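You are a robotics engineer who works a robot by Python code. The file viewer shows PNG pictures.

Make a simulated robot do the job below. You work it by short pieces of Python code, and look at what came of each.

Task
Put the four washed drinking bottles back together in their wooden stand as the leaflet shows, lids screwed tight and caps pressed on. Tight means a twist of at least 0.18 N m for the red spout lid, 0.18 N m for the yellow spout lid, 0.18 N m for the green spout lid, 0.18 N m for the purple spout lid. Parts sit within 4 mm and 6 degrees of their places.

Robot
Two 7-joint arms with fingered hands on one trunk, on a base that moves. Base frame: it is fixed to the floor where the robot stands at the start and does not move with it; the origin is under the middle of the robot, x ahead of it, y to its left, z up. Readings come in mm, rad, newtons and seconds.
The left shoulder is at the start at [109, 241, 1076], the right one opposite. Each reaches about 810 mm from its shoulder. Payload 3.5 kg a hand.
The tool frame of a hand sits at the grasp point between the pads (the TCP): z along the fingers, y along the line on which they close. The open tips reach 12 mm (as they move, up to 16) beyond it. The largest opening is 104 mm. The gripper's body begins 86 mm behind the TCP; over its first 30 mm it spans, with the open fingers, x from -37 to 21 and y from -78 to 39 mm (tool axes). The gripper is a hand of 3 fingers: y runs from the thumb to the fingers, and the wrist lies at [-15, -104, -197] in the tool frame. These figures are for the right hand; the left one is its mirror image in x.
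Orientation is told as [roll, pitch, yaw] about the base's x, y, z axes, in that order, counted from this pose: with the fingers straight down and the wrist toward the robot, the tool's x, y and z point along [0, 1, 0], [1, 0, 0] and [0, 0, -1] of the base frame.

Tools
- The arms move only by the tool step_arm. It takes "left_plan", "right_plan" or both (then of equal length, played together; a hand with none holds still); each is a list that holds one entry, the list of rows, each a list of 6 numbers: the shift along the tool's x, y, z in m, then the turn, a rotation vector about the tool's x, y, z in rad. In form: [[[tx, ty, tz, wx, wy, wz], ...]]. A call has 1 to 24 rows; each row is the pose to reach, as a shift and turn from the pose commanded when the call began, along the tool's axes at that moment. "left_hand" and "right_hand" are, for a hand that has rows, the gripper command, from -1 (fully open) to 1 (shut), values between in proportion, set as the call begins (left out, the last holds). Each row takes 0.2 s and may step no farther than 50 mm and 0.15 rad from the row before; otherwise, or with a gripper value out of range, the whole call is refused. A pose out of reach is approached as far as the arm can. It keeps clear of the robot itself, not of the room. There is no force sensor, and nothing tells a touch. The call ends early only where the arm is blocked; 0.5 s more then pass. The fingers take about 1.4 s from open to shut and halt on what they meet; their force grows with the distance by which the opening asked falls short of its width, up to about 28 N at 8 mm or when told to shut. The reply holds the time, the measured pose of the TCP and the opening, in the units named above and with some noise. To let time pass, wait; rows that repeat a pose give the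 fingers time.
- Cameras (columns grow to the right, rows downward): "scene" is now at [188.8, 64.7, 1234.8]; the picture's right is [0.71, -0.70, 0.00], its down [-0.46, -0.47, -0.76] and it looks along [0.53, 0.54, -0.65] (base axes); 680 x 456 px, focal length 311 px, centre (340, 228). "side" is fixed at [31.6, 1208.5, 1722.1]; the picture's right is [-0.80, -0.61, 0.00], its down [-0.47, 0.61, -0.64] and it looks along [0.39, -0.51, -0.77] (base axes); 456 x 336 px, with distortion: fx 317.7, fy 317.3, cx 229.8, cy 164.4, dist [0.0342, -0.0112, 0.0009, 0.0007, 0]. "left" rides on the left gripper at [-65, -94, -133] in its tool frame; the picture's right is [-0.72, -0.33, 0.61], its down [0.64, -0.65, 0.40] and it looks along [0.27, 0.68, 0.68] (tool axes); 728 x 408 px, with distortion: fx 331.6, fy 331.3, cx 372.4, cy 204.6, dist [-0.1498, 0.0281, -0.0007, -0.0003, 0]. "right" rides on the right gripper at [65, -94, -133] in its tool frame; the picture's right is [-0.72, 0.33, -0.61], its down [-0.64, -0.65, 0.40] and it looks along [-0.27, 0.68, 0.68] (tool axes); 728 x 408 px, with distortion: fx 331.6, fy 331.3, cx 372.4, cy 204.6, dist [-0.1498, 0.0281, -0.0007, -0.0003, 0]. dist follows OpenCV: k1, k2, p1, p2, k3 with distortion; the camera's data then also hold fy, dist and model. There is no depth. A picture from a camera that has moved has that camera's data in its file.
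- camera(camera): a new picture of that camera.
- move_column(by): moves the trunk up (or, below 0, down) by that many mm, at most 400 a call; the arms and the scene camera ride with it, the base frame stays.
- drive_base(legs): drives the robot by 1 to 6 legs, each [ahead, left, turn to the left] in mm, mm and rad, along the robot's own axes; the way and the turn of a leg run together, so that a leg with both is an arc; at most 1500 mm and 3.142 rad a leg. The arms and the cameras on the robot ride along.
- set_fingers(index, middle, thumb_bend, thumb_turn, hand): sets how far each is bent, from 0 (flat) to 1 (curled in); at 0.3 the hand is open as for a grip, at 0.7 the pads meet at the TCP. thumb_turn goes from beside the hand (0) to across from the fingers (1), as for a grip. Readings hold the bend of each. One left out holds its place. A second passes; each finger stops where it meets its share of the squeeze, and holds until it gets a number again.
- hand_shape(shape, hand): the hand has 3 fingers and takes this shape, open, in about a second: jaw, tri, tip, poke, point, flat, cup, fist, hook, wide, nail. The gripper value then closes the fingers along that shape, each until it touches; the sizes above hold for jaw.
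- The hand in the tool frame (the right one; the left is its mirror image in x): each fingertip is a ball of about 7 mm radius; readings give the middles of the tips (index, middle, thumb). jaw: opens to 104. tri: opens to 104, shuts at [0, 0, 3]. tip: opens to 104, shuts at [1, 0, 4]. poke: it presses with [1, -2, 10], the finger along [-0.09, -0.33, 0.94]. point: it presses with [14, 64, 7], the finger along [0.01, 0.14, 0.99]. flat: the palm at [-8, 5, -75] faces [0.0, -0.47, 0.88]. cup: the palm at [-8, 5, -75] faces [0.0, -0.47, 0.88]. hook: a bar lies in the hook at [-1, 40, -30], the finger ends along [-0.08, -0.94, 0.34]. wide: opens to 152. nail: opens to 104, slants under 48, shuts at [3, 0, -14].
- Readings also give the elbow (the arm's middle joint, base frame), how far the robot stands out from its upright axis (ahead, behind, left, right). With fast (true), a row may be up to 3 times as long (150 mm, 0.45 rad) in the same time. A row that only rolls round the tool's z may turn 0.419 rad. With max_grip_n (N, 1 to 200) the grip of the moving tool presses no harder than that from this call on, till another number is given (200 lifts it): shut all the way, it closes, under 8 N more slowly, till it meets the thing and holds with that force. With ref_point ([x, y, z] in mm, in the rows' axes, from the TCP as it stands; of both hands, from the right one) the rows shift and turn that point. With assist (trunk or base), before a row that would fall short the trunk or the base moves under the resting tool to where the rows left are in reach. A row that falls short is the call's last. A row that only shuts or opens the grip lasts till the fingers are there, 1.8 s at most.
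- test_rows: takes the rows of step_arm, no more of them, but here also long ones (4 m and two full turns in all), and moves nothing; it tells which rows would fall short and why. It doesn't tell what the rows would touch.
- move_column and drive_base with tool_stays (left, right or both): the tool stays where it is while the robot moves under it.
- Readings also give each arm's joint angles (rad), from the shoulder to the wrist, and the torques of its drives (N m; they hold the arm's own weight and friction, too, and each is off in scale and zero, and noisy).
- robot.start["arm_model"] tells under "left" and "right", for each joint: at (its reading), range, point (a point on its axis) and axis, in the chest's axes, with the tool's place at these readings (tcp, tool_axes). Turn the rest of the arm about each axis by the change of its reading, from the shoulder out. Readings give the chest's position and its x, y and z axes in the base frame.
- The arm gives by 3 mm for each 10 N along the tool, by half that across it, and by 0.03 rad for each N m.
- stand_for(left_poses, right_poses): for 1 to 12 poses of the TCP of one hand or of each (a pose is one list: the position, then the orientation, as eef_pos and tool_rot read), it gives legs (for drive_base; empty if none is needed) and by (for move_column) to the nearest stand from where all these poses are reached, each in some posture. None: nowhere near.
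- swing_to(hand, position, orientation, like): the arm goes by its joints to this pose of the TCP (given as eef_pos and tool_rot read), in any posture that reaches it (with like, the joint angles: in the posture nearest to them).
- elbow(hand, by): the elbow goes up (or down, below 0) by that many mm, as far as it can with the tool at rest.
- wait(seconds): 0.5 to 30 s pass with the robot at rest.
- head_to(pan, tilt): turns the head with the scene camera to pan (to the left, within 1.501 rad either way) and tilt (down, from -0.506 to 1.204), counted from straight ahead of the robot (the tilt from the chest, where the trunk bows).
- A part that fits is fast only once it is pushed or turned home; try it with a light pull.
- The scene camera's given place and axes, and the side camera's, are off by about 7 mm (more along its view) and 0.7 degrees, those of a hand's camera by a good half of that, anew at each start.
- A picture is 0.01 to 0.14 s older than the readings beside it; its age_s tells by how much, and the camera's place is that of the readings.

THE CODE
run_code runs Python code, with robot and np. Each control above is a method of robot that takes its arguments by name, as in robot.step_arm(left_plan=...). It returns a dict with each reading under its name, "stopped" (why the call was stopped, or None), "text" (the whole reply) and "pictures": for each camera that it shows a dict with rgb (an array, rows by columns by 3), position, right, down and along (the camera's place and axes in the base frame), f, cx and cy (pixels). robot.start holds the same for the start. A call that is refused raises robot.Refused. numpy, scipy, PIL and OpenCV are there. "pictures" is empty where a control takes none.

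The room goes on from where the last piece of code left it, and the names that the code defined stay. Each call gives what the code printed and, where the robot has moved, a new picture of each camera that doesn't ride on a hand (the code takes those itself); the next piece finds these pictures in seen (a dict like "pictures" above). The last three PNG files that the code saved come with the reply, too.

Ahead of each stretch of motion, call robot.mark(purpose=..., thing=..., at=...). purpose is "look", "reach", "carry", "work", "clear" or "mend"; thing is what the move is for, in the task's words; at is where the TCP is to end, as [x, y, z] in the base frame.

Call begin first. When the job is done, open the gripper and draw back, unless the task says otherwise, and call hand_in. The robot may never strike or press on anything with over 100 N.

Request:
begin()

```text
The code runs in /workdir/runs/start0.
t: 0.0
left_eef_pos: [368.4, 433.6, 1080.5]
left_tool_rot: [0.0, -0.001, -0.001]
left_grip_width: 103.6
left_shape: jaw
left_bend: [0.3, 0.3, 0.3, 0.97]
left_fingertips: [[-6.1, 58.4, 3.2], [10.2, 58.6, 3.6], [-0.2, -59.0, 1.7]]
left_joint angles: [0.4, 1.401, 0.855, 2.149, 1.637, -1.944, 0.482]
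left_joint torques: [4.07, 10.85, 4.65, -0.95, -0.32, 0.61, 0.08]
left_elbow: [131.7, 540.8, 1050.3]
right_eef_pos: [409.7, 9.7, 1075.7]
right_tool_rot: [0.001, 0.001, -0.002]
right_grip_width: 103.8
right_shape: jaw
right_bend: [0.3, 0.3, 0.3, 0.97]
right_fingertips: [[5.6, 57.7, 3.1], [-10.5, 59.7, 4.3], [0.0, -58.8, 1.2]]
right_joint angles: [2.178, 0.152, -1.164, 1.99, 1.438, -2.011, 1.751]
right_joint torques: [9.71, 1.1, 4.37, -2.0, -0.49, -0.1, 0.09]
right_elbow: [388.9, -261.1, 1193.2]
trunk travel left (down, up): [-175.0, 579.0]
robot x, y, heading: [-0.2, -2.2, 0.001]
stands out: [486.0, 240.0, 607.0, 328.0]
chest position: [89.4, 0.4, 1081.4]
chest axes: [[0.9685, 0.0, -0.2489], [0.0, 1.0, 0.0], [0.2489, 0.0, 0.9685]]
head pan, tilt: [0.796, 0.714]
at 0 s; pictures: scene, side
```

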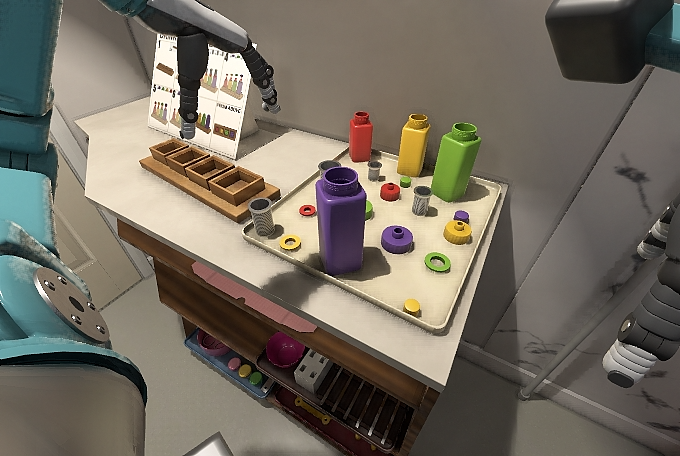

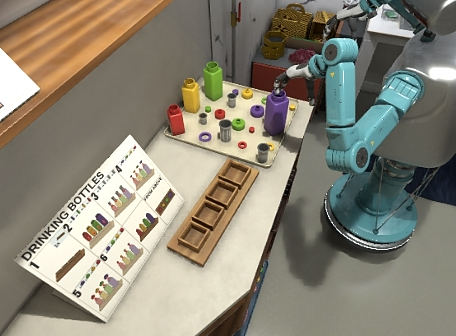

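```python
import numpy as np, cv2, json, os
from PIL import Image
print(robot.start.keys())
for k,v in robot.start['pictures'].items():
    print(k,{a:(b if a!='rgb' else b.shape) for a,b in v.items()})
print(robot.start['arm_model'])
P={}
for c in ['scene','side','left','right']:
    r=robot.camera(camera=c)
    P[c]=r['pictures'][c]
    print(c,{a:(b if a!='rgb' else b.shape) for a,b in P[c].items()})
def up(img,s): return Image.fromarray(img).resize((int(img.shape[1]*s),int(img.shape[0]*s)),Image.LANCZOS)
up(P['left']['rgb'],2).save('left.png'); up(P['right']['rgb'],2).save('right.png'); up(P['side']['rgb'],3).save('side.png')
print(os.getcwd())
```

```text
dict_keys(['stopped', 'text', 't', 'left_eef_pos', 'left_tool_rot', 'left_grip_width', 'left_shape', 'left_bend', 'left_fingertips', 'left_joint angles', 'left_joint torques', 'left_elbow', 'right_eef_pos', 'right_tool_rot', 'right_grip_width', 'right_shape', 'right_bend', 'right_fingertips', 'right_joint angles', 'right_joint torques', 'right_elbow', 'trunk travel left (down, up)', 'robot x, y, heading', 'stands out', 'chest position', 'chest axes', 'head pan, tilt', 'pictures', 'arm_model'])
scene {'position': array([ 188.8,   64.7, 1234.8]), 'right': array([ 0.7146, -0.6996,  0.    ]), 'down': array([-0.4578, -0.4677, -0.7561]), 'along': array([ 0.5289,  0.5403, -0.6545]), 'f': 310.6, 'cx': 340.0, 'cy': 228.0, 'age_s': 0.038, 'rgb': (456, 680, 3)}
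right {'position': array([ 315.6,   75.3, 1208.8]), 'right': array([ 0.326 , -0.719 ,  0.6138]), 'down': array([-0.6534, -0.6406, -0.4033]), 'along': array([ 0.6832, -0.2696, -0.6787]), 'f': 331.6, 'cx': 372.4, 'cy': 204.6, 'fy': 331.3, 'dist': array([-0.1498,  0.0281, -0.0007, -0.0003,  0.    ]), 'model': 'radial', 'age_s': 0.041, 'rgb': (408, 728, 3)}
left {'position': array([ 273.4,  367.8, 1212.9]), 'right': array([-0.3251, -0.7197, -0.6136]), 'down': array([-0.6527,  0.6402, -0.4051]), 'along': array([ 0.6843,  0.2688, -0.6778]), 'f': 331.6, 'cx': 372.4, 'cy': 204.6, 'fy': 331.3, 'dist': array([-0.1498,  0.0281, -0.0007, -0.0003,  0.    ]), 'model': 'radial', 'age_s': 0.04, 'rgb': (408, 728, 3)}
side {'position': array([  31.6, 1208.5, 1722.1]), 'right': array([-0.7957, -0.6057,  0.    ]), 'down': array([-0.466 ,  0.6122, -0.6387]), 'along': array([ 0.3869, -0.5082, -0.7694]), 'f': 317.7, 'cx': 229.8, 'cy': 164.4, 'fy': 317.3, 'dist': array([ 0.0342, -0.0112,  0.0009,  0.0007,  0.    ]), 'model': 'radial', 'age_s': 0.047, 'rgb': (336, 456, 3)}
{'left': {'at': [0.39951, 1.40098, 0.85451, 2.1478, 1.63625, -1.94517, 0.48136], 'range': [[-1.15192, 2.96706], [-0.40143, 2.56563], [-2.56563, 2.56563], [0.03491, 2.51327], [-2.86234, 2.86234], [-2.00713, 2.00713], [-3.00197, 3.00197]], 'point': [[20.0, 173.5, 0.0], [20.0, 240.5, 0.0], [25.9, 329.7, -14.1], [48.9, 541.4, -19.9], [75.8, 528.8, 68.8], [119.1, 447.2, 234.1], [162.1, 447.2, 199.8]], 'axis': [[0.0, -1.0, 0.0], [0.9213, 0.0, 0.3889], [-0.0657, -0.9856, 0.1556], [0.9466, -0.1109, -0.3028], [-0.2288, 0.4308, -0.8729], [-0.2888, -0.8864, -0.3618], [-0.7816, 0.0, 0.6237]], 'slides': [False, False, False, False, False, False, False], 'tcp': [269.4, 432.1, 69.0], 'tool_axes': [[0.0, 1.0, -0.0001], [0.9685, 0.0, 0.2489],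 [0.2489, -0.0001, -0.9685]]}, 'right': {'at': [2.17817, 0.15115, -1.16413, 1.99037, 1.43833, -2.00992, 1.75057], 'range': [[-1.15192, 2.96706], [-0.40143, 2.56563], [-2.56563, 2.56563], [0.03491, 2.51327], [-2.86234, 2.86234], [-2.00713, 2.00713], [-3.00197, 3.00197]], 'point': [[20.0, -173.5, 0.0], [20.0, -240.5, 0.0], [93.5, -254.1, 51.1], [261.6, -259.8, 181.8], [243.0, -173.8, 213.7], [161.0, -5.2, 239.9], [204.0, -5.2, 205.6]], 'axis': [[0.0, -1.0, 0.0], [0.5707, 0.0, -0.8211], [0.8118, -0.1505, 0.5642], [-0.5731, -0.3911, 0.7202], [-0.4333, 0.8905, 0.1388], [0.6138, 0.1788, 0.769], [0.7816, 0.0, -0.6238]], 'slides': [False, False, False, False, False, False, False], 'tcp': [311.2, 9.9, 74.9], 'tool_axes': [[0.0, 1.0, 0.0], [0.9686, -0.0001, 0.2488], [0.2488, 0.0, -0.9686]]}}
scene {'position': array([ 188.8,   64.7, 1234.8]), 'right': array([ 0.7146, -0.6996,  0.    ]), 'down': array([-0.4578, -0.4677, -0.7561]), 'along': array([ 0.5289,  0.5403, -0.6545]), 'f': 310.6, 'cx': 340.0, 'cy': 228.0, 'age_s': 0.038, 'rgb': (456, 680, 3)}
side {'position': array([  31.6, 1208.5, 1722.1]), 'right': array([-0.7957, -0.6057,  0.    ]), 'down': array([-0.466 ,  0.6122, -0.6387]), 'along': array([ 0.3869, -0.5082, -0.7694]), 'f': 317.7, 'cx': 229.8, 'cy': 164.4, 'fy': 317.3, 'dist': array([ 0.0342, -0.0112,  0.0009,  0.0007,  0.    ]), 'model': 'radial', 'age_s': 0.047, 'rgb': (336, 456, 3)}
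left {'position': array([ 273.4,  367.8, 1212.9]), 'right': array([-0.3251, -0.7197, -0.6136]), 'down': array([-0.6527,  0.6402, -0.4051]), 'along': array([ 0.6843,  0.2688, -0.6778]), 'f': 331.6, 'cx': 372.4, 'cy': 204.6, 'fy': 331.3, 'dist': array([-0.1498,  0.0281, -0.0007, -0.0003,  0.    ]), 'model': 'radial', 'age_s': 0.04, 'rgb': (408, 728, 3)}
right {'position': array([ 315.6,   75.3, 1208.8]), 'right': array([ 0.326 , -0.719 ,  0.6138]), 'down': array([-0.6534, -0.6406, -0.4033]), 'along': array([ 0.6832, -0.2696, -0.6787]), 'f': 331.6, 'cx': 372.4, 'cy': 204.6, 'fy': 331.3, 'dist': array([-0.1498,  0.0281, -0.0007, -0.0003,  0.    ]), 'model': 'radial', 'age_s': 0.041, 'rgb': (408, 728, 3)}
/workdir/runs/start0
at 0 s; pictures: left.png, right.png, side.png
```

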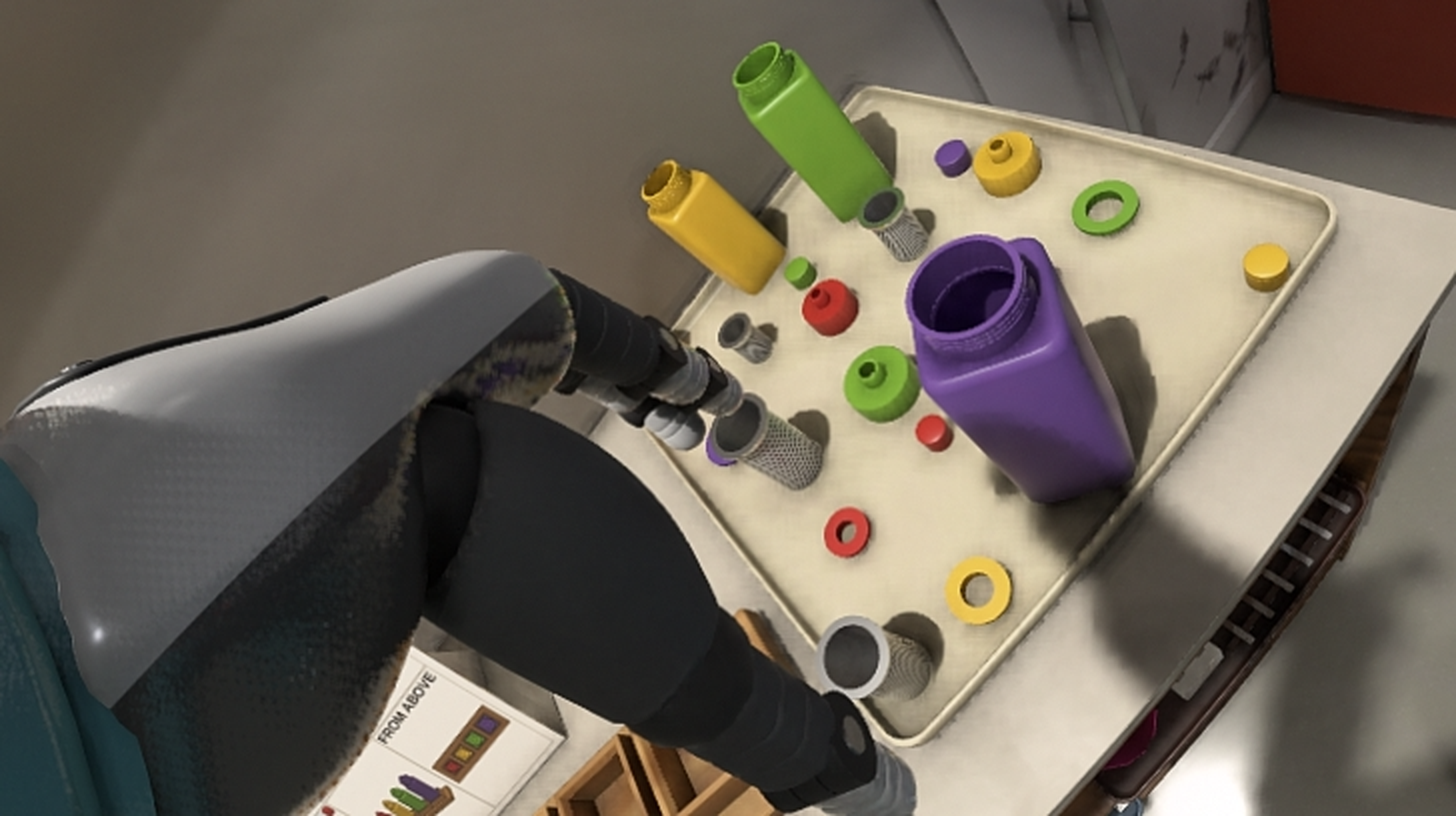

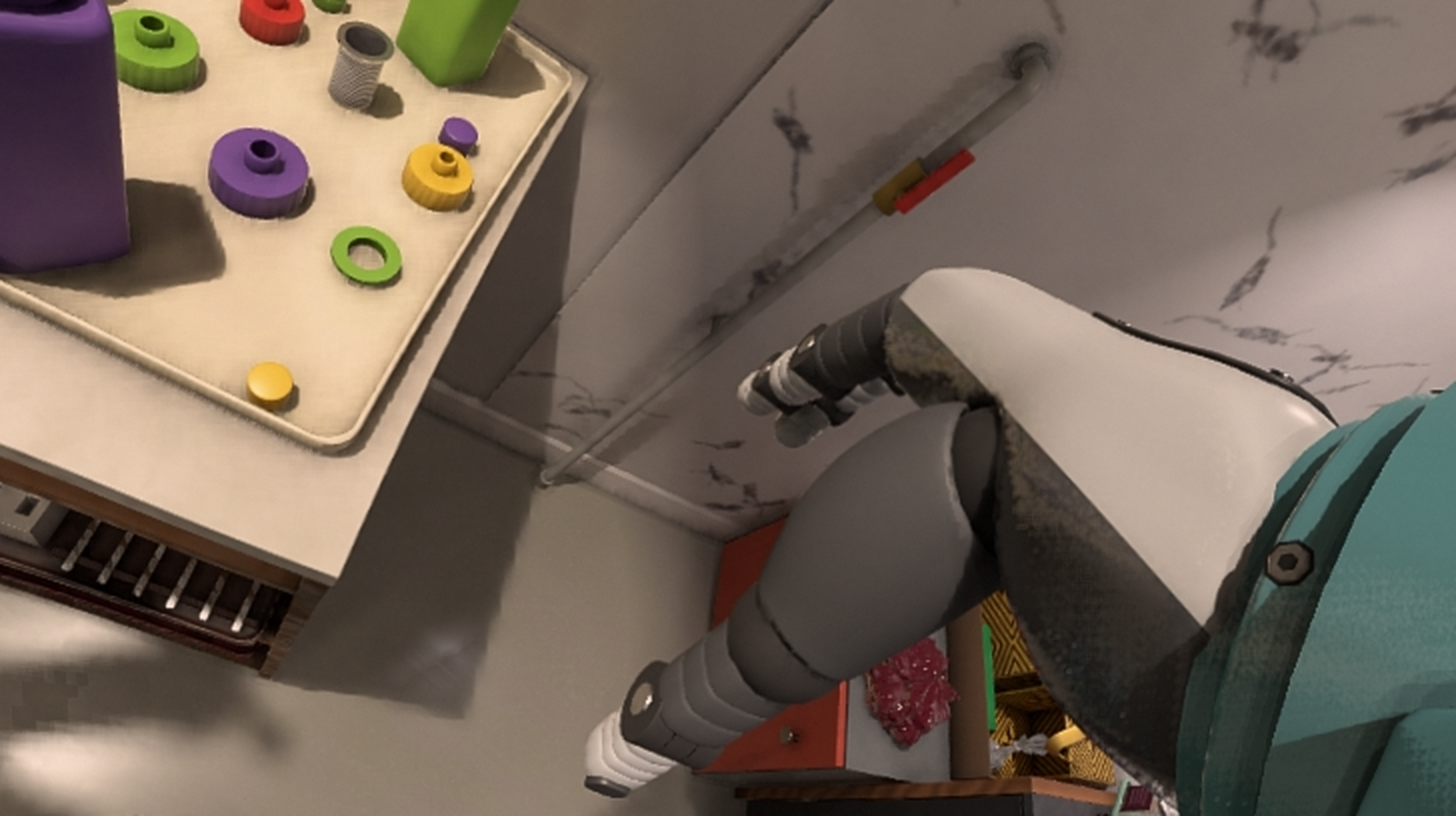

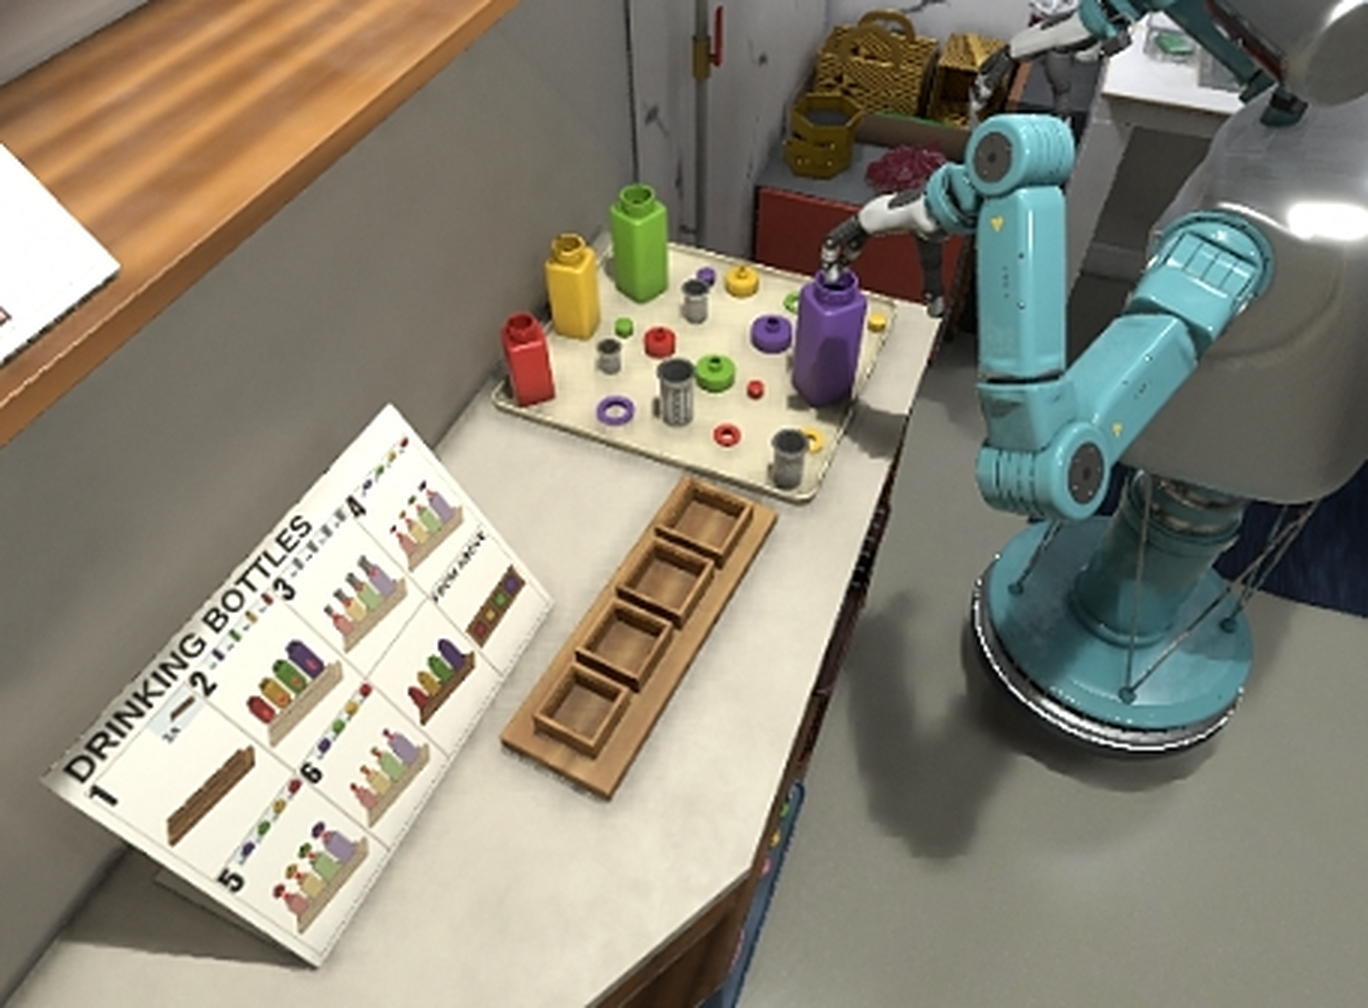

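```python
def crop(img,box,s,name):
    x0,y0,x1,y1=box
    im=Image.fromarray(img[y0:y1,x0:x1]).resize((int((x1-x0)*s),int((y1-y0)*s)),Image.BICUBIC)
    im.save(name); return im
def avg(cam,n=6):
    ps=[robot.camera(camera=cam)['pictures'][cam] for i in range(n)]
    p=dict(ps[-1]); p['rgb']=np.clip(np.mean([q['rgb'].astype(float) for q in ps],0)+.5,0,255).astype(np.uint8)
    for k in ['position','right','down','along']:
        p[k]=np.mean([q[k] for q in ps],0)
    return p
S0=avg('scene'); D0=avg('side'); L0=avg('left'); R0=avg('right')
crop(S0['rgb'],(120,20,540,350),3.5,'a.png')
crop(D0['rgb'],(0,120,200,330),6,'b.png')
crop(S0['rgb'],(130,20,290,230),6,'c.png')
```

```text
at 0 s; pictures: a.png, b.png, c.png
```

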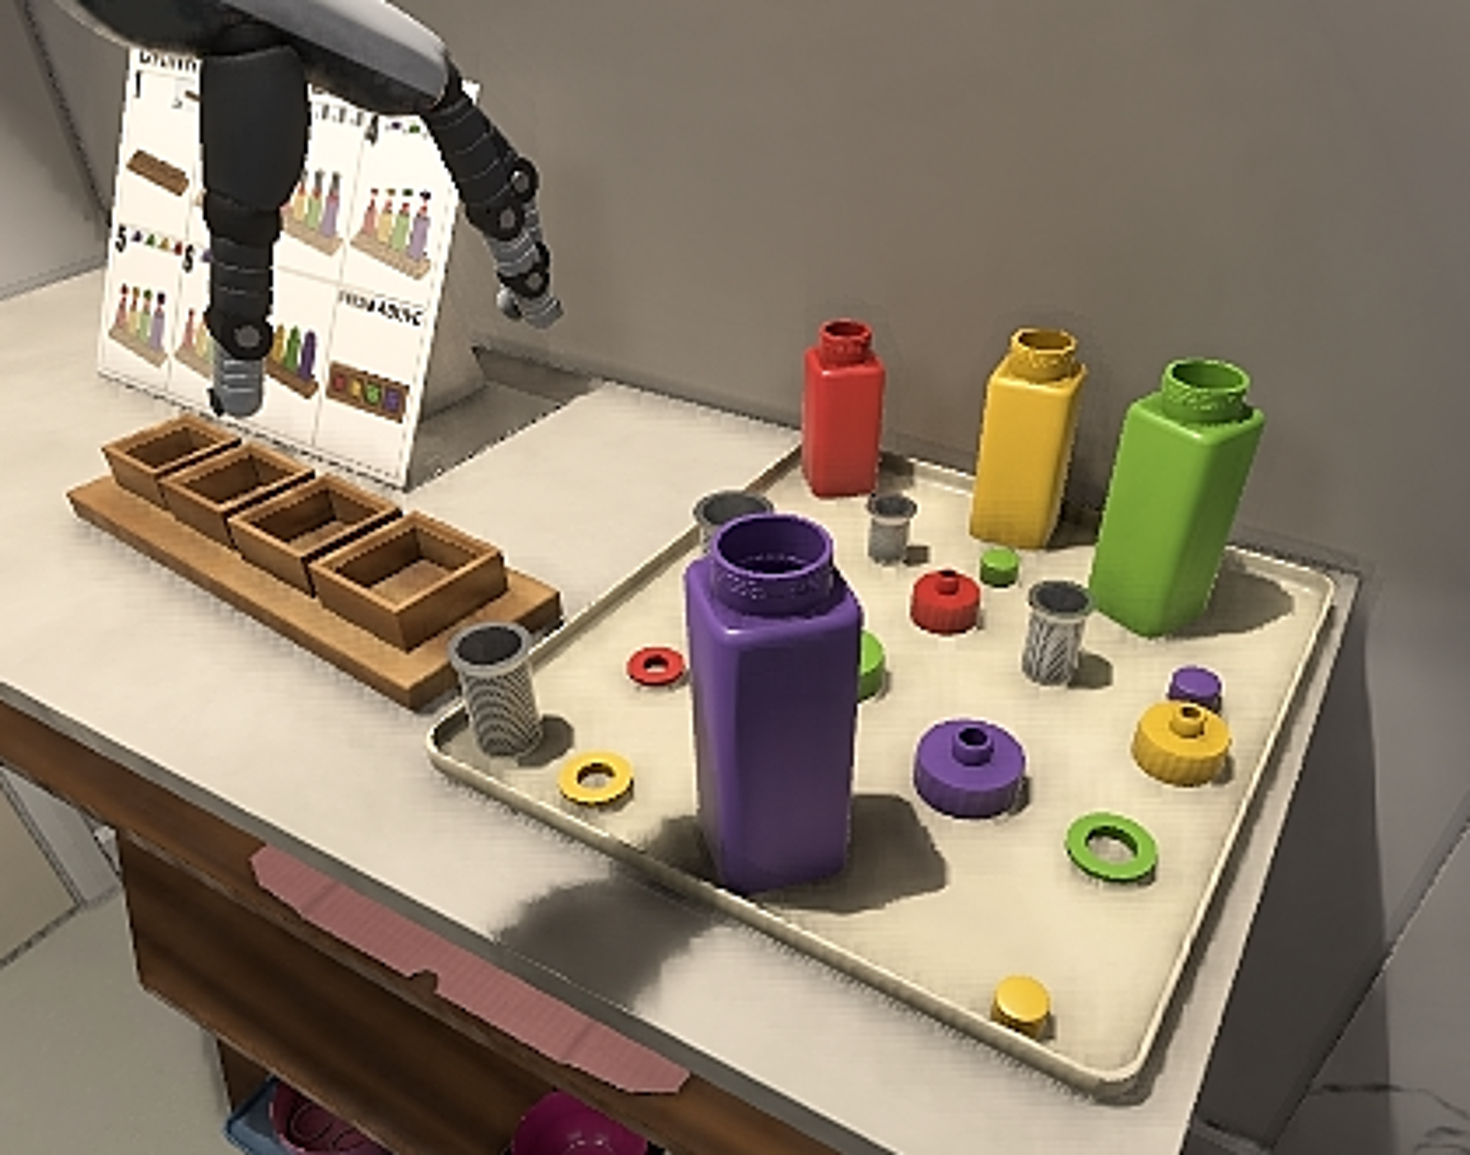

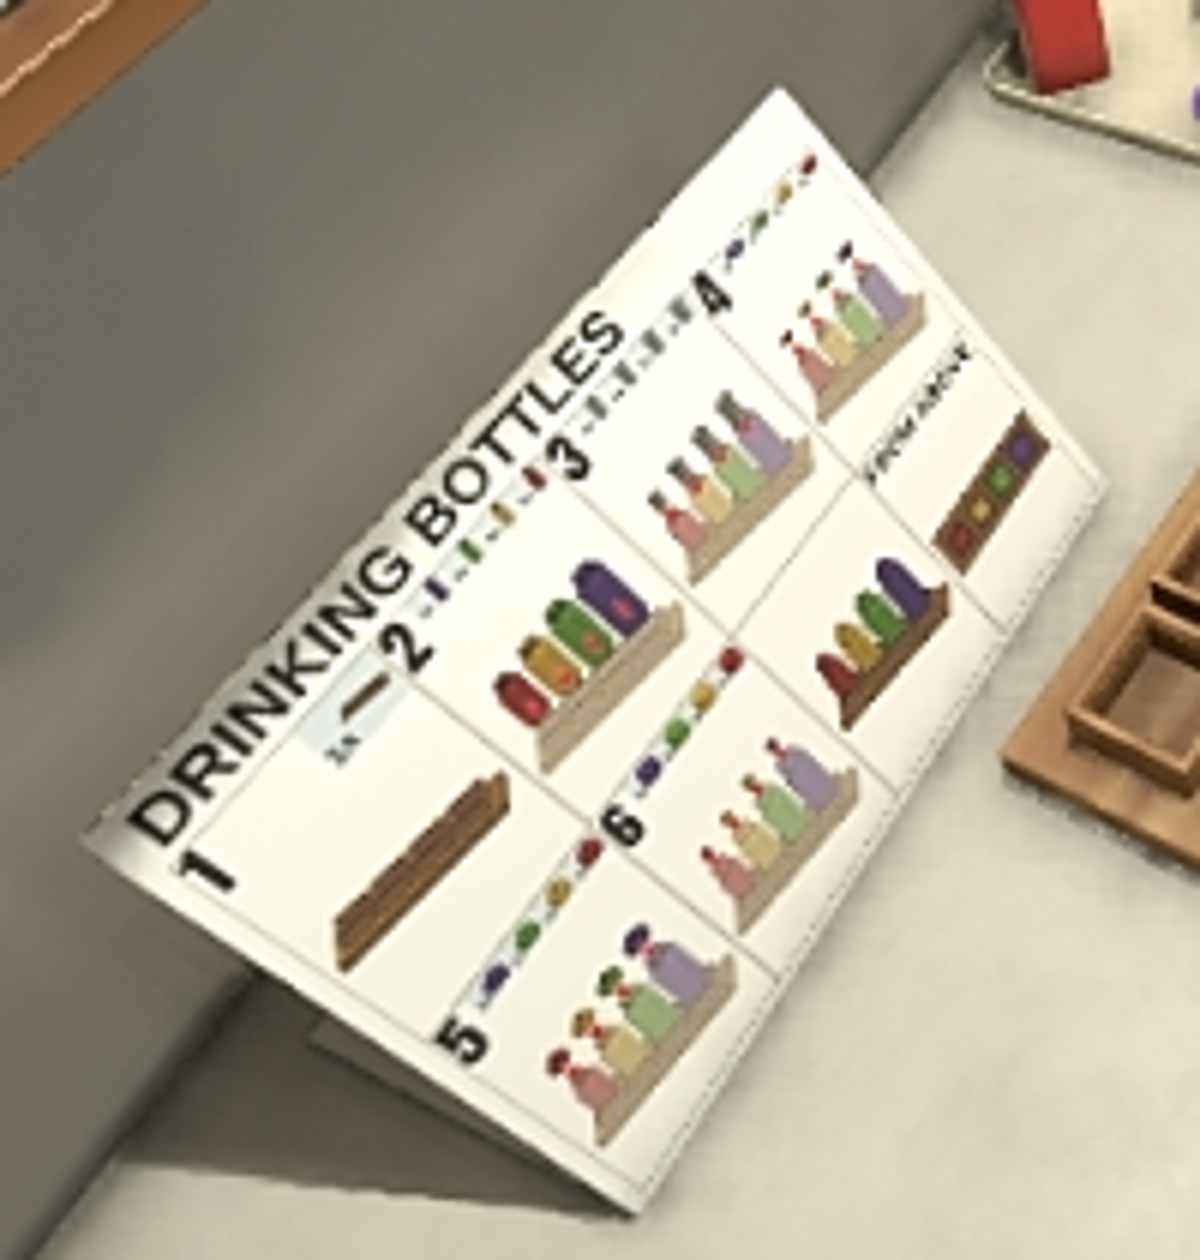

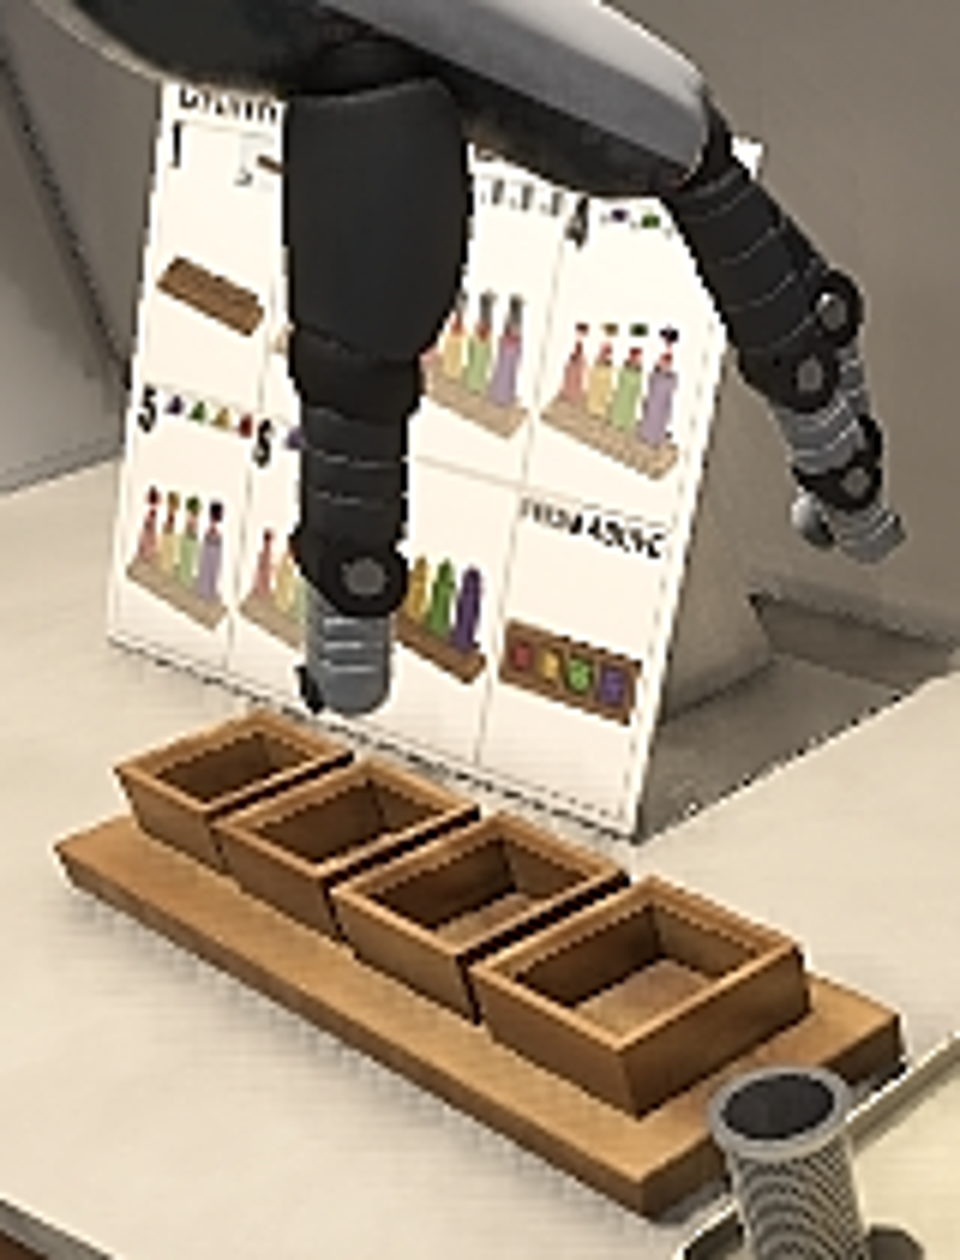

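```python
from scipy.spatial.transform import Rotation as Rot
from scipy.optimize import least_squares
np.set_printoptions(precision=2,suppress=True,linewidth=160)
def Kd(p):
    K=np.array([[p['f'],0,p['cx']],[0,p.get('fy',p['f']),p['cy']],[0,0,1.]])
    return K,np.array(p.get('dist',np.zeros(5)),float)
def Rc(p):
    M=np.array([p['right'],p['down'],p['along']],float).T
    u,s,vt=np.linalg.svd(M); return u@vt
def ray(p,uv):
    K,d=Kd(p)
    xy=cv2.undistortPointsIter(np.array(uv,float).reshape(-1,1,2),K,d,None,None,(3,50,1e-10)).reshape(-1,2)
    v=np.c_[xy,np.ones(len(xy))]@Rc(p).T
    v/=np.linalg.norm(v,axis=1)[:,None]
    return v if np.ndim(uv)>1 else v[0]
def proj(p,X):
    K,d=Kd(p); X=np.array(X,float); Y=(X.reshape(-1,3)-p['position'])@Rc(p)
    x=Y[:,0]/Y[:,2]; y=Y[:,1]/Y[:,2]; r2=x*x+y*y; k=1+d[0]*r2+d[1]*r2*r2+d[4]*r2**3
    xd=x*k+2*d[2]*x*y+d[3]*(r2+2*x*x); yd=y*k+d[2]*(r2+2*y*y)+2*d[3]*x*y
    o=np.c_[K[0,0]*xd+K[0,2],K[1,1]*yd+K[1,2]]
    return o if X.ndim>1 else o[0]
def onz(p,uv,z):
    v=ray(p,uv); 
    if v.ndim==1: return p['position']+v*(z-p['position'][2])/v[2]
    return p['position']+v*((z-p['position'][2])/v[:,2])[:,None]
def tri(obs):
    A=np.zeros((3,3));b=np.zeros(3)
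    for p,uv in obs:
        v=ray(p,uv);M=np.eye(3)-np.outer(v,v);A+=M;b+=M@p['position']
    X=np.linalg.solve(A,b)
    return X,[np.round(proj(p,X)-np.array(uv),1).tolist() for p,uv in obs]
def a2(u,v): return (120+u/3.5-.5,20+v/3.5-.5)
def h(u,v): return (u/2-.5,v/2-.5)
def t3(u,v): return (u/3-.5,v/3-.5)
pts={
'ycap':[(S0,a2(1021,997)),(L0,h(1267,263)),(R0,h(269,381)),(D0,t3(877,320))],
'gring':[(S0,a2(1111,844)),(L0,h(1106,206)),(R0,h(366,254))],
'yring':[(S0,a2(596,775)),(L0,h(979,590))],
'rring':[(S0,a2(655,664)),(L0,h(846,531)),(D0,t3(727,434))],
'pbot':[(S0,a2(772,548)),(L0,h(966,288))],
'gbot':[(S0,a2(1207,378)),(L0,h(757,65)),(D0,t3(636,192))],
'ybot':[(S0,a2(1044,341)),(L0,h(660,179)),(D0,t3(567,242))],
'rbot':[(S0,a2(846,329)),(D0,t3(520,321))],
'ylid':[(S0,a2(1188,711)),(L0,h(998,146)),(R0,h(447,157))],
'plid':[(S0,a2(973,738)),(R0,h(263,149)),(D0,t3(772,320))],
'rlid':[(S0,a2(948,574)),(L0,h(817,293))],
'glid':[(R0,h(152,23)),(L0,h(870,369)),(D0,t3(715,359))],
'sA':[(S0,a2(491,645)),(L0,h(853,656)),(D0,t3(790,442))],
'sB':[(S0,a2(1060,600)),(L0,h(881,206)),(R0,h(365,42)),(D0,t3(695,287))],
'sC':[(S0,a2(892,507)),(L0,h(735,331)),(D0,t3(609,347))],
'sD':[(S0,a2(734,511)),(L0,h(738,427)),(D0,t3(676,372))],
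'pcap':[(S0,a2(1197,682)),(L0,h(951,155)),(R0,h(459,131))],
'gcap':[(S0,a2(999,560)),(L0,h(797,270)),(D0,t3(624,324))],
'rcap':[(L0,h(932,431)),(D0,t3(755,386))],
'st_near_r':[(S0,a2(411,688)),(D0,t3(777,515))],
'st_near_l':[(S0,a2(66,496)),(D0,t3(609,790))],
'leaf_br':[(S0,a2(405,489)),(D0,t3(554,603)),(L0,h(566,737))],
'leaf_bl':[(S0,a2(97,375)),(D0,t3(317,967))],
'tab_fr':[(R0,h(335,579)),(S0,(443,385)),(D0,t3(942,312))],
'tab_br':[(R0,h(588,72)),(S0,a2(1362,573))],
}
for k,o in pts.items():
    print(k,*tri(o))
```

```text
ycap [469.86 188.54 824.04] [[2.0, 3.1], [-2.6, 0.8], [-3.5, -2.0], [0.1, -0.6]]
gring [580.27 212.95 823.83] [[1.4, 2.1], [0.3, -0.1], [-1.7, -3.4]]
yring [419.43 437.99 830.81] [[-0.7, 0.4], [-0.5, -1.2]]
rring [512.82 499.55 819.59] [[0.1, 1.5], [-1.7, 1.2], [-0.1, -0.7]]
pbot [459.75 342.04 997.54] [[-0.3, 0.4], [-0.5, -0.8]]
gbot [799.18 324.05 973.98] [[0.5, 0.7], [-1.2, 1.5], [0.2, -0.5]]
ybot [818.81 448.15 955.11] [[0.3, 1.0], [-1.0, 1.5], [0.1, -0.8]]
rbot [775.64 590.02 935.86] [[-0.8, 1.1], [-0.3, -0.8]]
ylid [673.67 228.84 847.69] [[1.3, 2.2], [0.5, 0.1], [-1.1, -3.9]]
plid [577.57 301.28 841.29] [[1.5, 2.3], [-1.9, -4.2], [0.1, 0.1]]
rlid [683.45 408.98 853.7 ] [[-0.2, 0.2], [-0.2, -0.3]]
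glid [596.01 412.57 837.36] [[0.7, -1.4], [1.0, 0.5], [0.0, 0.1]]
sA [411.72 511.53 879.4 ] [[-0.2, 2.0], [-3.0, 0.0], [0.1, -0.5]]
sB [693.09 327.99 862.98] [[1.5, 2.4], [0.0, 2.4], [0.2, -4.8], [0.3, -0.3]]
sC [720.91 488.98 851.75] [[-0.3, 1.5], [-0.9, 0.9], [-0.2, -1.0]]
sD [589.39 508.16 892.95] [[-0.2, 1.6], [-1.3, 0.9], [-0.2, -0.8]]
pcap [726.12 249.13 827.39] [[0.2, 2.1], [0.8, 0.2], [0.3, -3.7]]
gcap [755.33 417.02 826.19] [[0.0, 1.3], [-1.0, 1.4], [-0.1, -0.9]]
rcap [532.96 406.29 819.33] [[0.1, 0.1], [-0.0, -0.0]]
st_near_r [385.46 578.26 826.77] [[-1.7, 1.5], [-0.9, -0.9]]
st_near_l [320.65 962.03 831.02] [[-0.7, 0.5], [-0.6, -0.5]]
leaf_br [521.83 825.77 809.96] [[-0.9, 1.6], [-0.7, -1.0], [-0.9, 0.1]]
leaf_bl [ 428.46 1230.82  811.61] [[-0.9, 0.7], [-0.9, -1.0]]
tab_fr [412.86  90.8  800.14] [[-3.4, -1.8], [2.6, 2.3], [-0.1, -0.1]]
tab_br [805.3  206.64 892.33] [[-0.4, -0.6], [0.4, 0.3]]
at 0 s; pictures: none, as the robot has not moved
```

```python
def ortho(p,z,x0,x1,y0,y1,s):
    xs=np.arange(x1,x0,-1/s); ys=np.arange(y1,y0,-1/s)
    X,Y=np.meshgrid(xs,ys,indexing='ij')
    W=np.c_[X.ravel(),Y.ravel(),np.full(X.size,z)]
    uv=proj(p,W).astype(np.float32)
    dep=(W-p['position'])@Rc(p)
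    bad=(dep[:,2]<=0)|((dep[:,0]**2+dep[:,1]**2)>4*dep[:,2]**2)
    uv[bad]=-1
    return cv2.remap(p['rgb'],uv[:,0].reshape(X.shape),uv[:,1].reshape(X.shape),cv2.INTER_CUBIC)
def grid(im,x0,x1,y0,y1,s,st=100):
    im=im.copy()
    for x in range(int(np.ceil(x0/st))*st,int(x1),st):
        r=int((x1-x)*s); cv2.line(im,(0,r),(im.shape[1],r),(0,255,255),1); cv2.putText(im,str(x),(2,r-2),0,.45,(0,0,255),1)
    for y in range(int(np.ceil(y0/st))*st,int(y1),st):
        c=int((y1-y)*s); cv2.line(im,(c,0),(c,im.shape[0]),(0,255,255),1); cv2.putText(im,str(y),(c+2,12),0,.45,(0,0,255),1)
    return im
B=(-300,1000,-100,1500,0.9)
Image.fromarray(grid(ortho(D0,808,*B),*B)).save('a.png')
Image.fromarray(grid(ortho(S0,808,*B),*B)).save('b.png')
rs=[robot.camera(camera='right') for i in range(10)]
print(rs[0]['text'])
for k in ['right_eef_pos','right_tool_rot','robot x, y, heading','right_joint angles','right_joint torques']:
    if k in rs[0]: print(k,np.std([r[k] for r in rs],0)*1000)
print(np.std([r['pictures']['right']['position'] for r in rs],0),np.std([r['pictures']['right']['along'] for r in rs],0)*1000)
print(np.std([r['pictures']['right']['rgb'].astype(float) for r in rs],0).mean())
print([a for a in dir(robot) if not a.startswith('_')])
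```

```text
taken
[0. 0. 0.] [0. 0. 0.]
5.858450585963553
['Refused', 'start']
at 0 s; pictures: a.png, b.png
```

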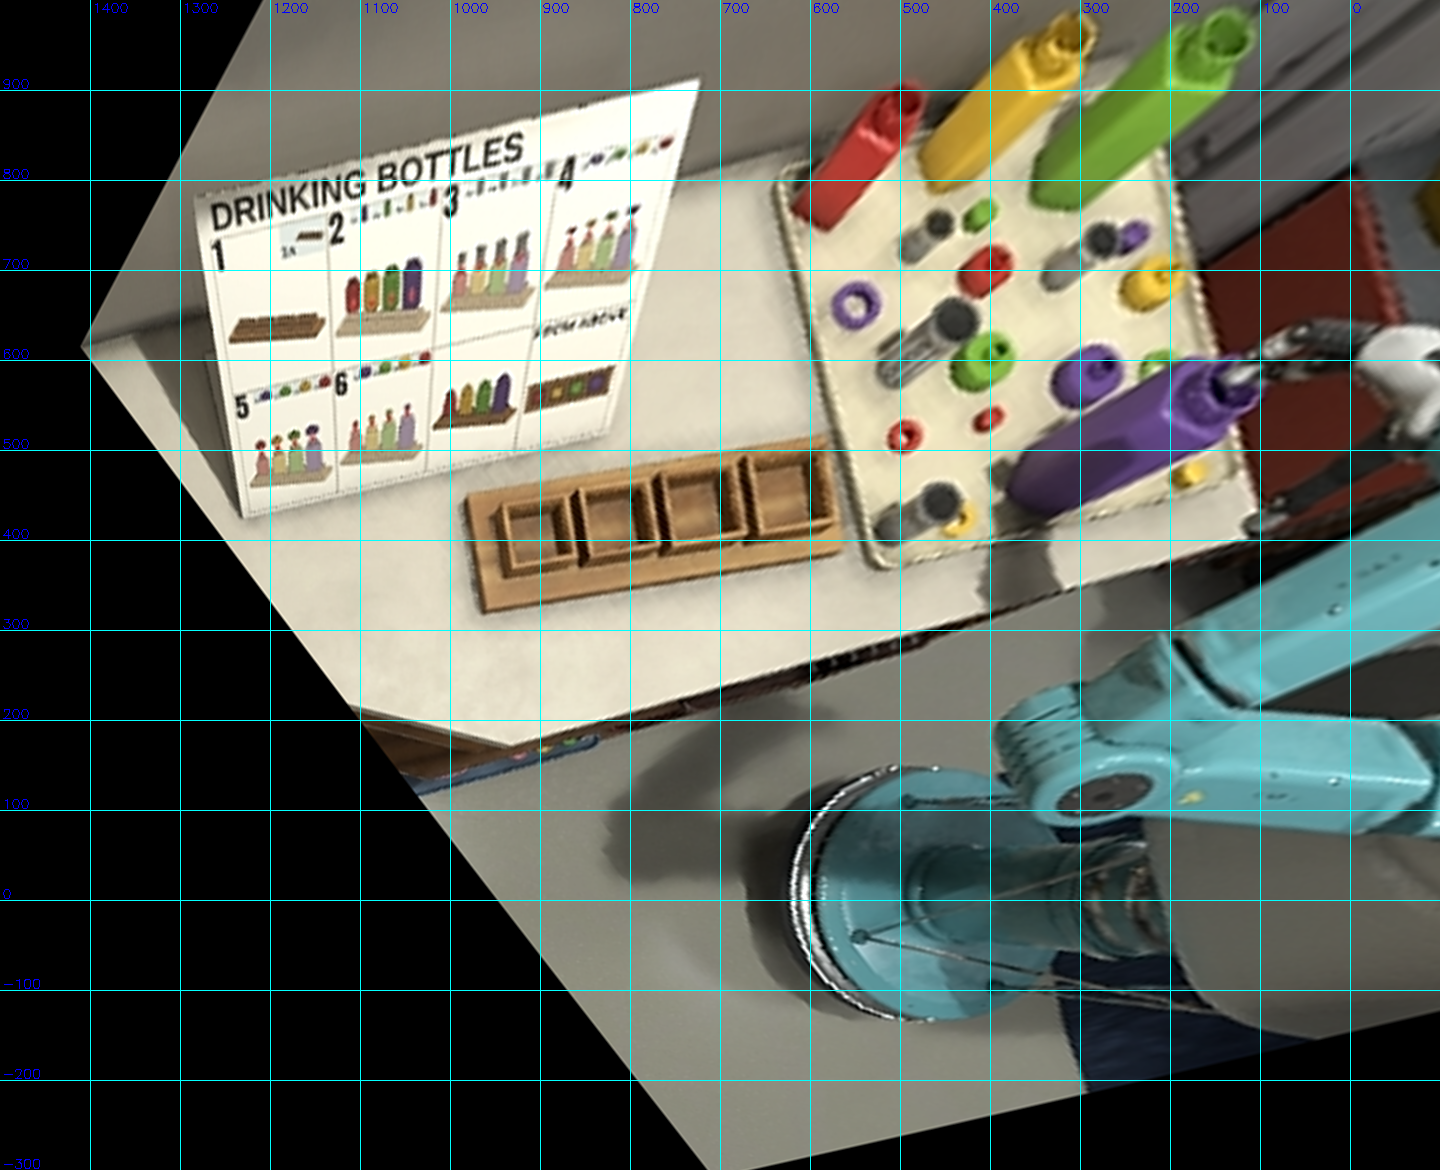

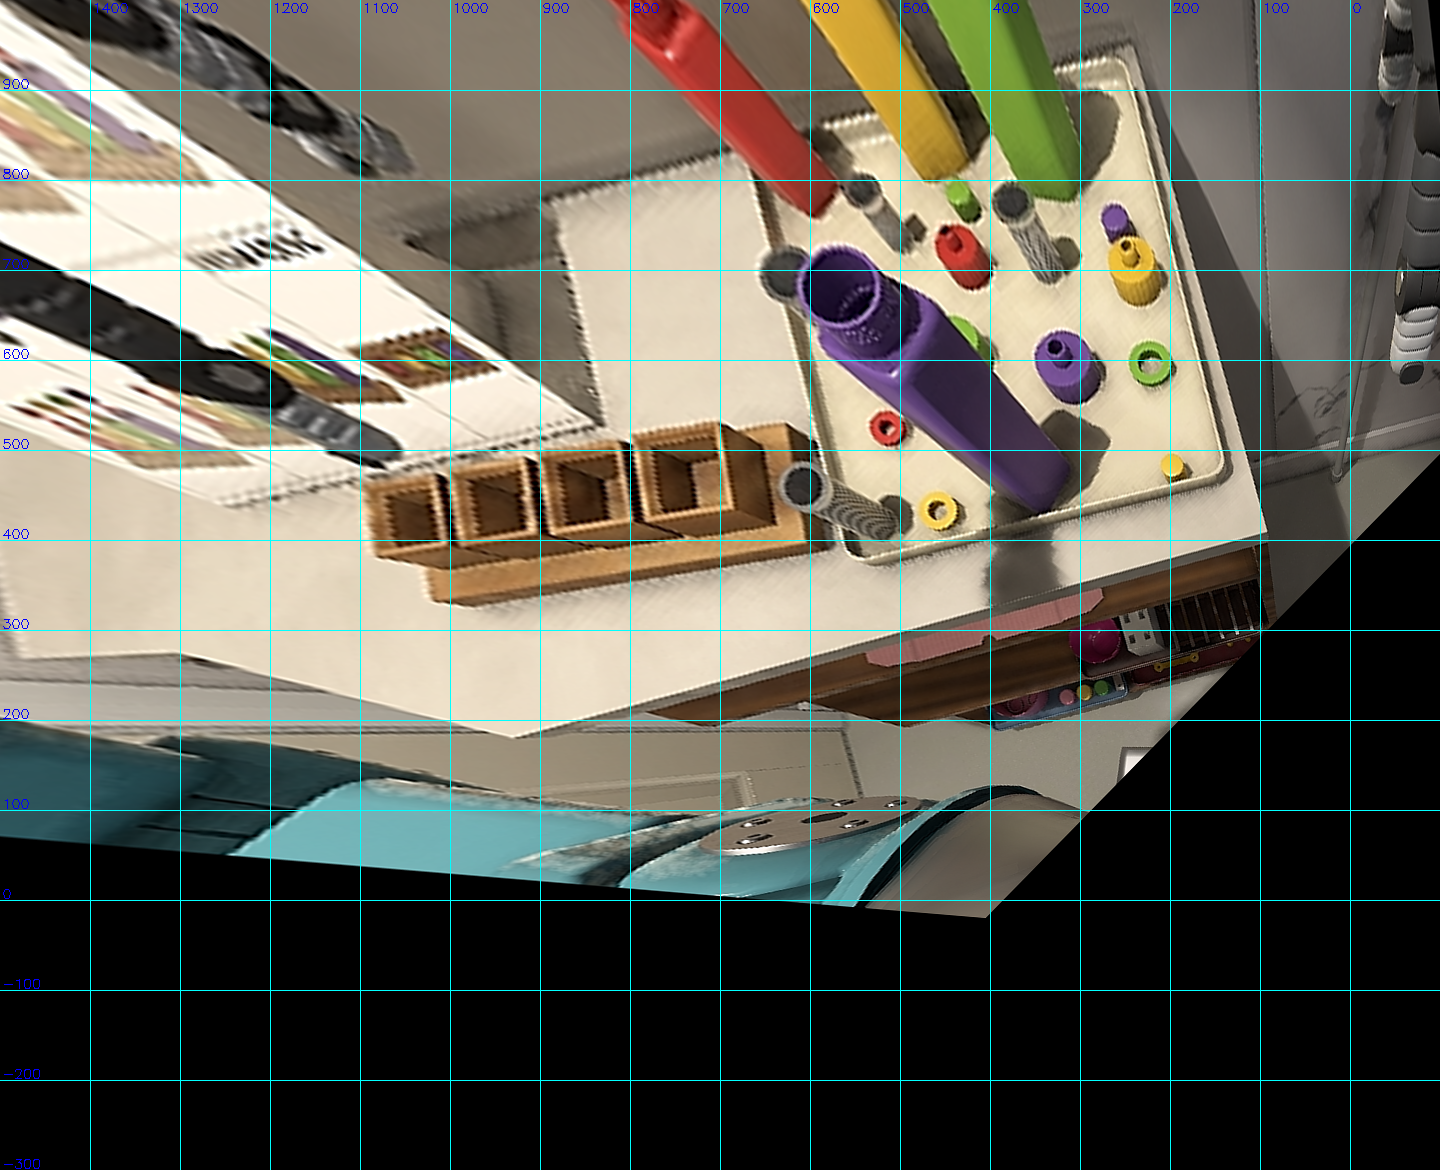

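```python
AM=robot.start['arm_model']
R00=np.array([[0,1,0],[1,0,0],[0,0,-1.]]).T
def rpy2R(r): return Rot.from_euler('xyz',r).as_matrix()@R00
def R2rpy(R): return Rot.from_matrix(R@R00.T).as_euler('xyz')
def Rz(a): return np.array([[np.cos(a),-np.sin(a),0],[np.sin(a),np.cos(a),0],[0,0,1.]])
def Ry(a): return np.array([[np.cos(a),0,np.sin(a)],[0,1,0],[-np.sin(a),0,np.cos(a)]])
def Rx(a): return np.array([[1,0,0],[0,np.cos(a),-np.sin(a)],[0,np.sin(a),np.cos(a)]])
def axang(a,t):
    K=np.array([[0,-a[2],a[1]],[a[2],0,-a[0]],[-a[1],a[0],0]]); return np.eye(3)+np.sin(t)*K+(1-np.cos(t))*K@K
class Arm:
    def __init__(s,m):
        s.q0=np.array(m['at']);s.rng=np.array(m['range']);s.pt=np.array(m['point']);s.ax=np.array(m['axis']);s.ax/=np.linalg.norm(s.ax,axis=1)[:,None]
        s.tcp=np.array(m['tcp']);s.R=np.array(m['tool_axes']).T
    def fk(s,q,full=False):
        R=np.eye(3);t=np.zeros(3);ps=[];As=[]
        for i in range(7):
            ps.append(R@s.pt[i]+t);As.append(R@s.ax[i])
            Ri=axang(s.ax[i],q[i]-s.q0[i]);ti=s.pt[i]-Ri@s.pt[i]
            t=R@ti+t;R=R@Ri
        p=R@s.tcp+t
        return (p,R@s.R,np.array(ps),np.array(As)) if full else (p,R@s.R)
    def ik(s,p,R,q,it=60,mar=0.05):
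        q=np.array(q,float);lo=s.rng[:,0]+mar;hi=s.rng[:,1]-mar;mid=s.rng.mean(1);hw=(hi-lo)/2
        for k in range(it):
            pp,RR,ps,As=s.fk(q,True)
            e=np.r_[(p-pp)/300,Rot.from_matrix(R@RR.T).as_rotvec()]
            J=np.r_[np.cross(As,pp-ps).T/300,As.T]
            Ji=J.T@np.linalg.inv(J@J.T+2e-3*np.eye(6))
            g=-((q-mid)/hw)**7*0.25 if k<it-12 else np.zeros(7)
            dq=Ji@e+(np.eye(7)-Ji@J)@g
            m=np.abs(dq).max()
            if m>.35:dq*=.35/m
            q=np.clip(q+dq,lo,hi)
        pp,RR=s.fk(q)
        return q,np.linalg.norm(p-pp),Rot.from_matrix(R@RR.T).magnitude()
AR={'right':Arm(AM['right']),'left':Arm(AM['left'])}
p,R,ps,As=AR['right'].fk(AR['right'].q0,True)
print(ps, np.linalg.norm(ps[3]-ps[1]),np.linalg.norm(ps[5]-ps[3]))
print(AR['right'].fk(np.zeros(7),True))
TH=0.27;nd=np.array([np.cos(TH),np.sin(TH),0]);nl=np.array([-np.sin(TH),np.cos(TH),0])
# shelf height from the wall plane
dw=np.array([830,620,0])@nd
for uv in [(1,27),(45,0),(0,141),(168,0)]:
    v=ray(D0,uv); X=D0['position']+v*(dw-D0['position']@nd)/(v@nd); print(uv,X,dw)
for z in [1300,1350,1400,1450,1500]:
    print(z,[round(onz(D0,uv,z)@nd-418) for uv in [(1,27),(45,0),(0,141),(168,0)]],[round(onz(D0,uv,z)@nl) for uv in [(1,27),(45,0),(0,141),(168,0)]])
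print(tri([(S0,a2(478,82)),(D0,t3(390,403))]))
print(robot.stand_for(right_poses=[[799,324,970,0,0,.3],[819,448,950,0,0,.3],[395,905,980,0,0,.8],[470,189,820,0,0,0],[755,417,820,0,0,.3],[440,640,1100,0,0,.3]]))
```

```text
[[  20.  -173.5    0. ]
 [  20.  -240.5    0. ]
 [  93.5 -254.1   51.1]
 [ 261.6 -259.8  181.8]
 [ 243.  -173.8  213.7]
 [ 161.    -5.2  239.9]
 [ 204.    -5.2  205.6]] 302.97572510021325 279.8519787316145
(array([ -15.35, -225.36, -800.31]), array([[-0. ,  0.8, -0.6],
       [ 1. , -0. , -0. ],
       [-0. , -0.6, -0.8]]), array([[  20.  , -173.5 ,    0.  ],
       [  20.  , -240.5 ,    0.  ],
       [  20.01, -240.47,  -90.55],
       [  48.73, -240.48, -301.61],
       [  20.  , -240.48, -390.68],
       [  19.94, -240.44, -579.99],
       [  19.94, -240.45, -634.99]]), array([[ 0., -1.,  0.],
       [-1.,  0., -0.],
       [-0.,  0., -1.],
       [-0., -1., -0.],
       [ 0.,  0., -1.],
       [ 0., -1., -0.],
       [-0., -0., -1.]]))
(1, 27) [ 723.77 1003.85 1423.  ] 965.3033347307644
(45, 0) [ 754.78  891.8  1425.99] 965.3033347307644
(0, 141) [ 689.31 1128.33 1241.6 ] 965.3033347307644
(168, 0) [ 879.47  441.26 1242.92] 965.3033347307644
1300 [799, 808, 473, 474] [617, 446, 934, 306]
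1350 [697, 704, 409, 410] [681, 530, 961, 406]
1400 [594, 601, 345, 347] [745, 614, 987, 507]
1450 [492, 498, 282, 283] [809, 699, 1013, 608]
1500 [390, 394, 218, 219] [873, 783, 1039, 709]
(array([ 665.18,  859.47, 1070.87]), [[-1.0, 1.6], [-0.7, -1.4]])
{'stopped': None, 'text': 'legs: [[75.0, 600.0, 0.0], [0.0, 0.0, 0.524]]\nby: 0.0', 'legs': [[75.0, 600.0, 0.0], [0.0, 0.0, 0.524]], 'by': 0.0, 'pictures': {}}
at 0 s; pictures: scene, side
```

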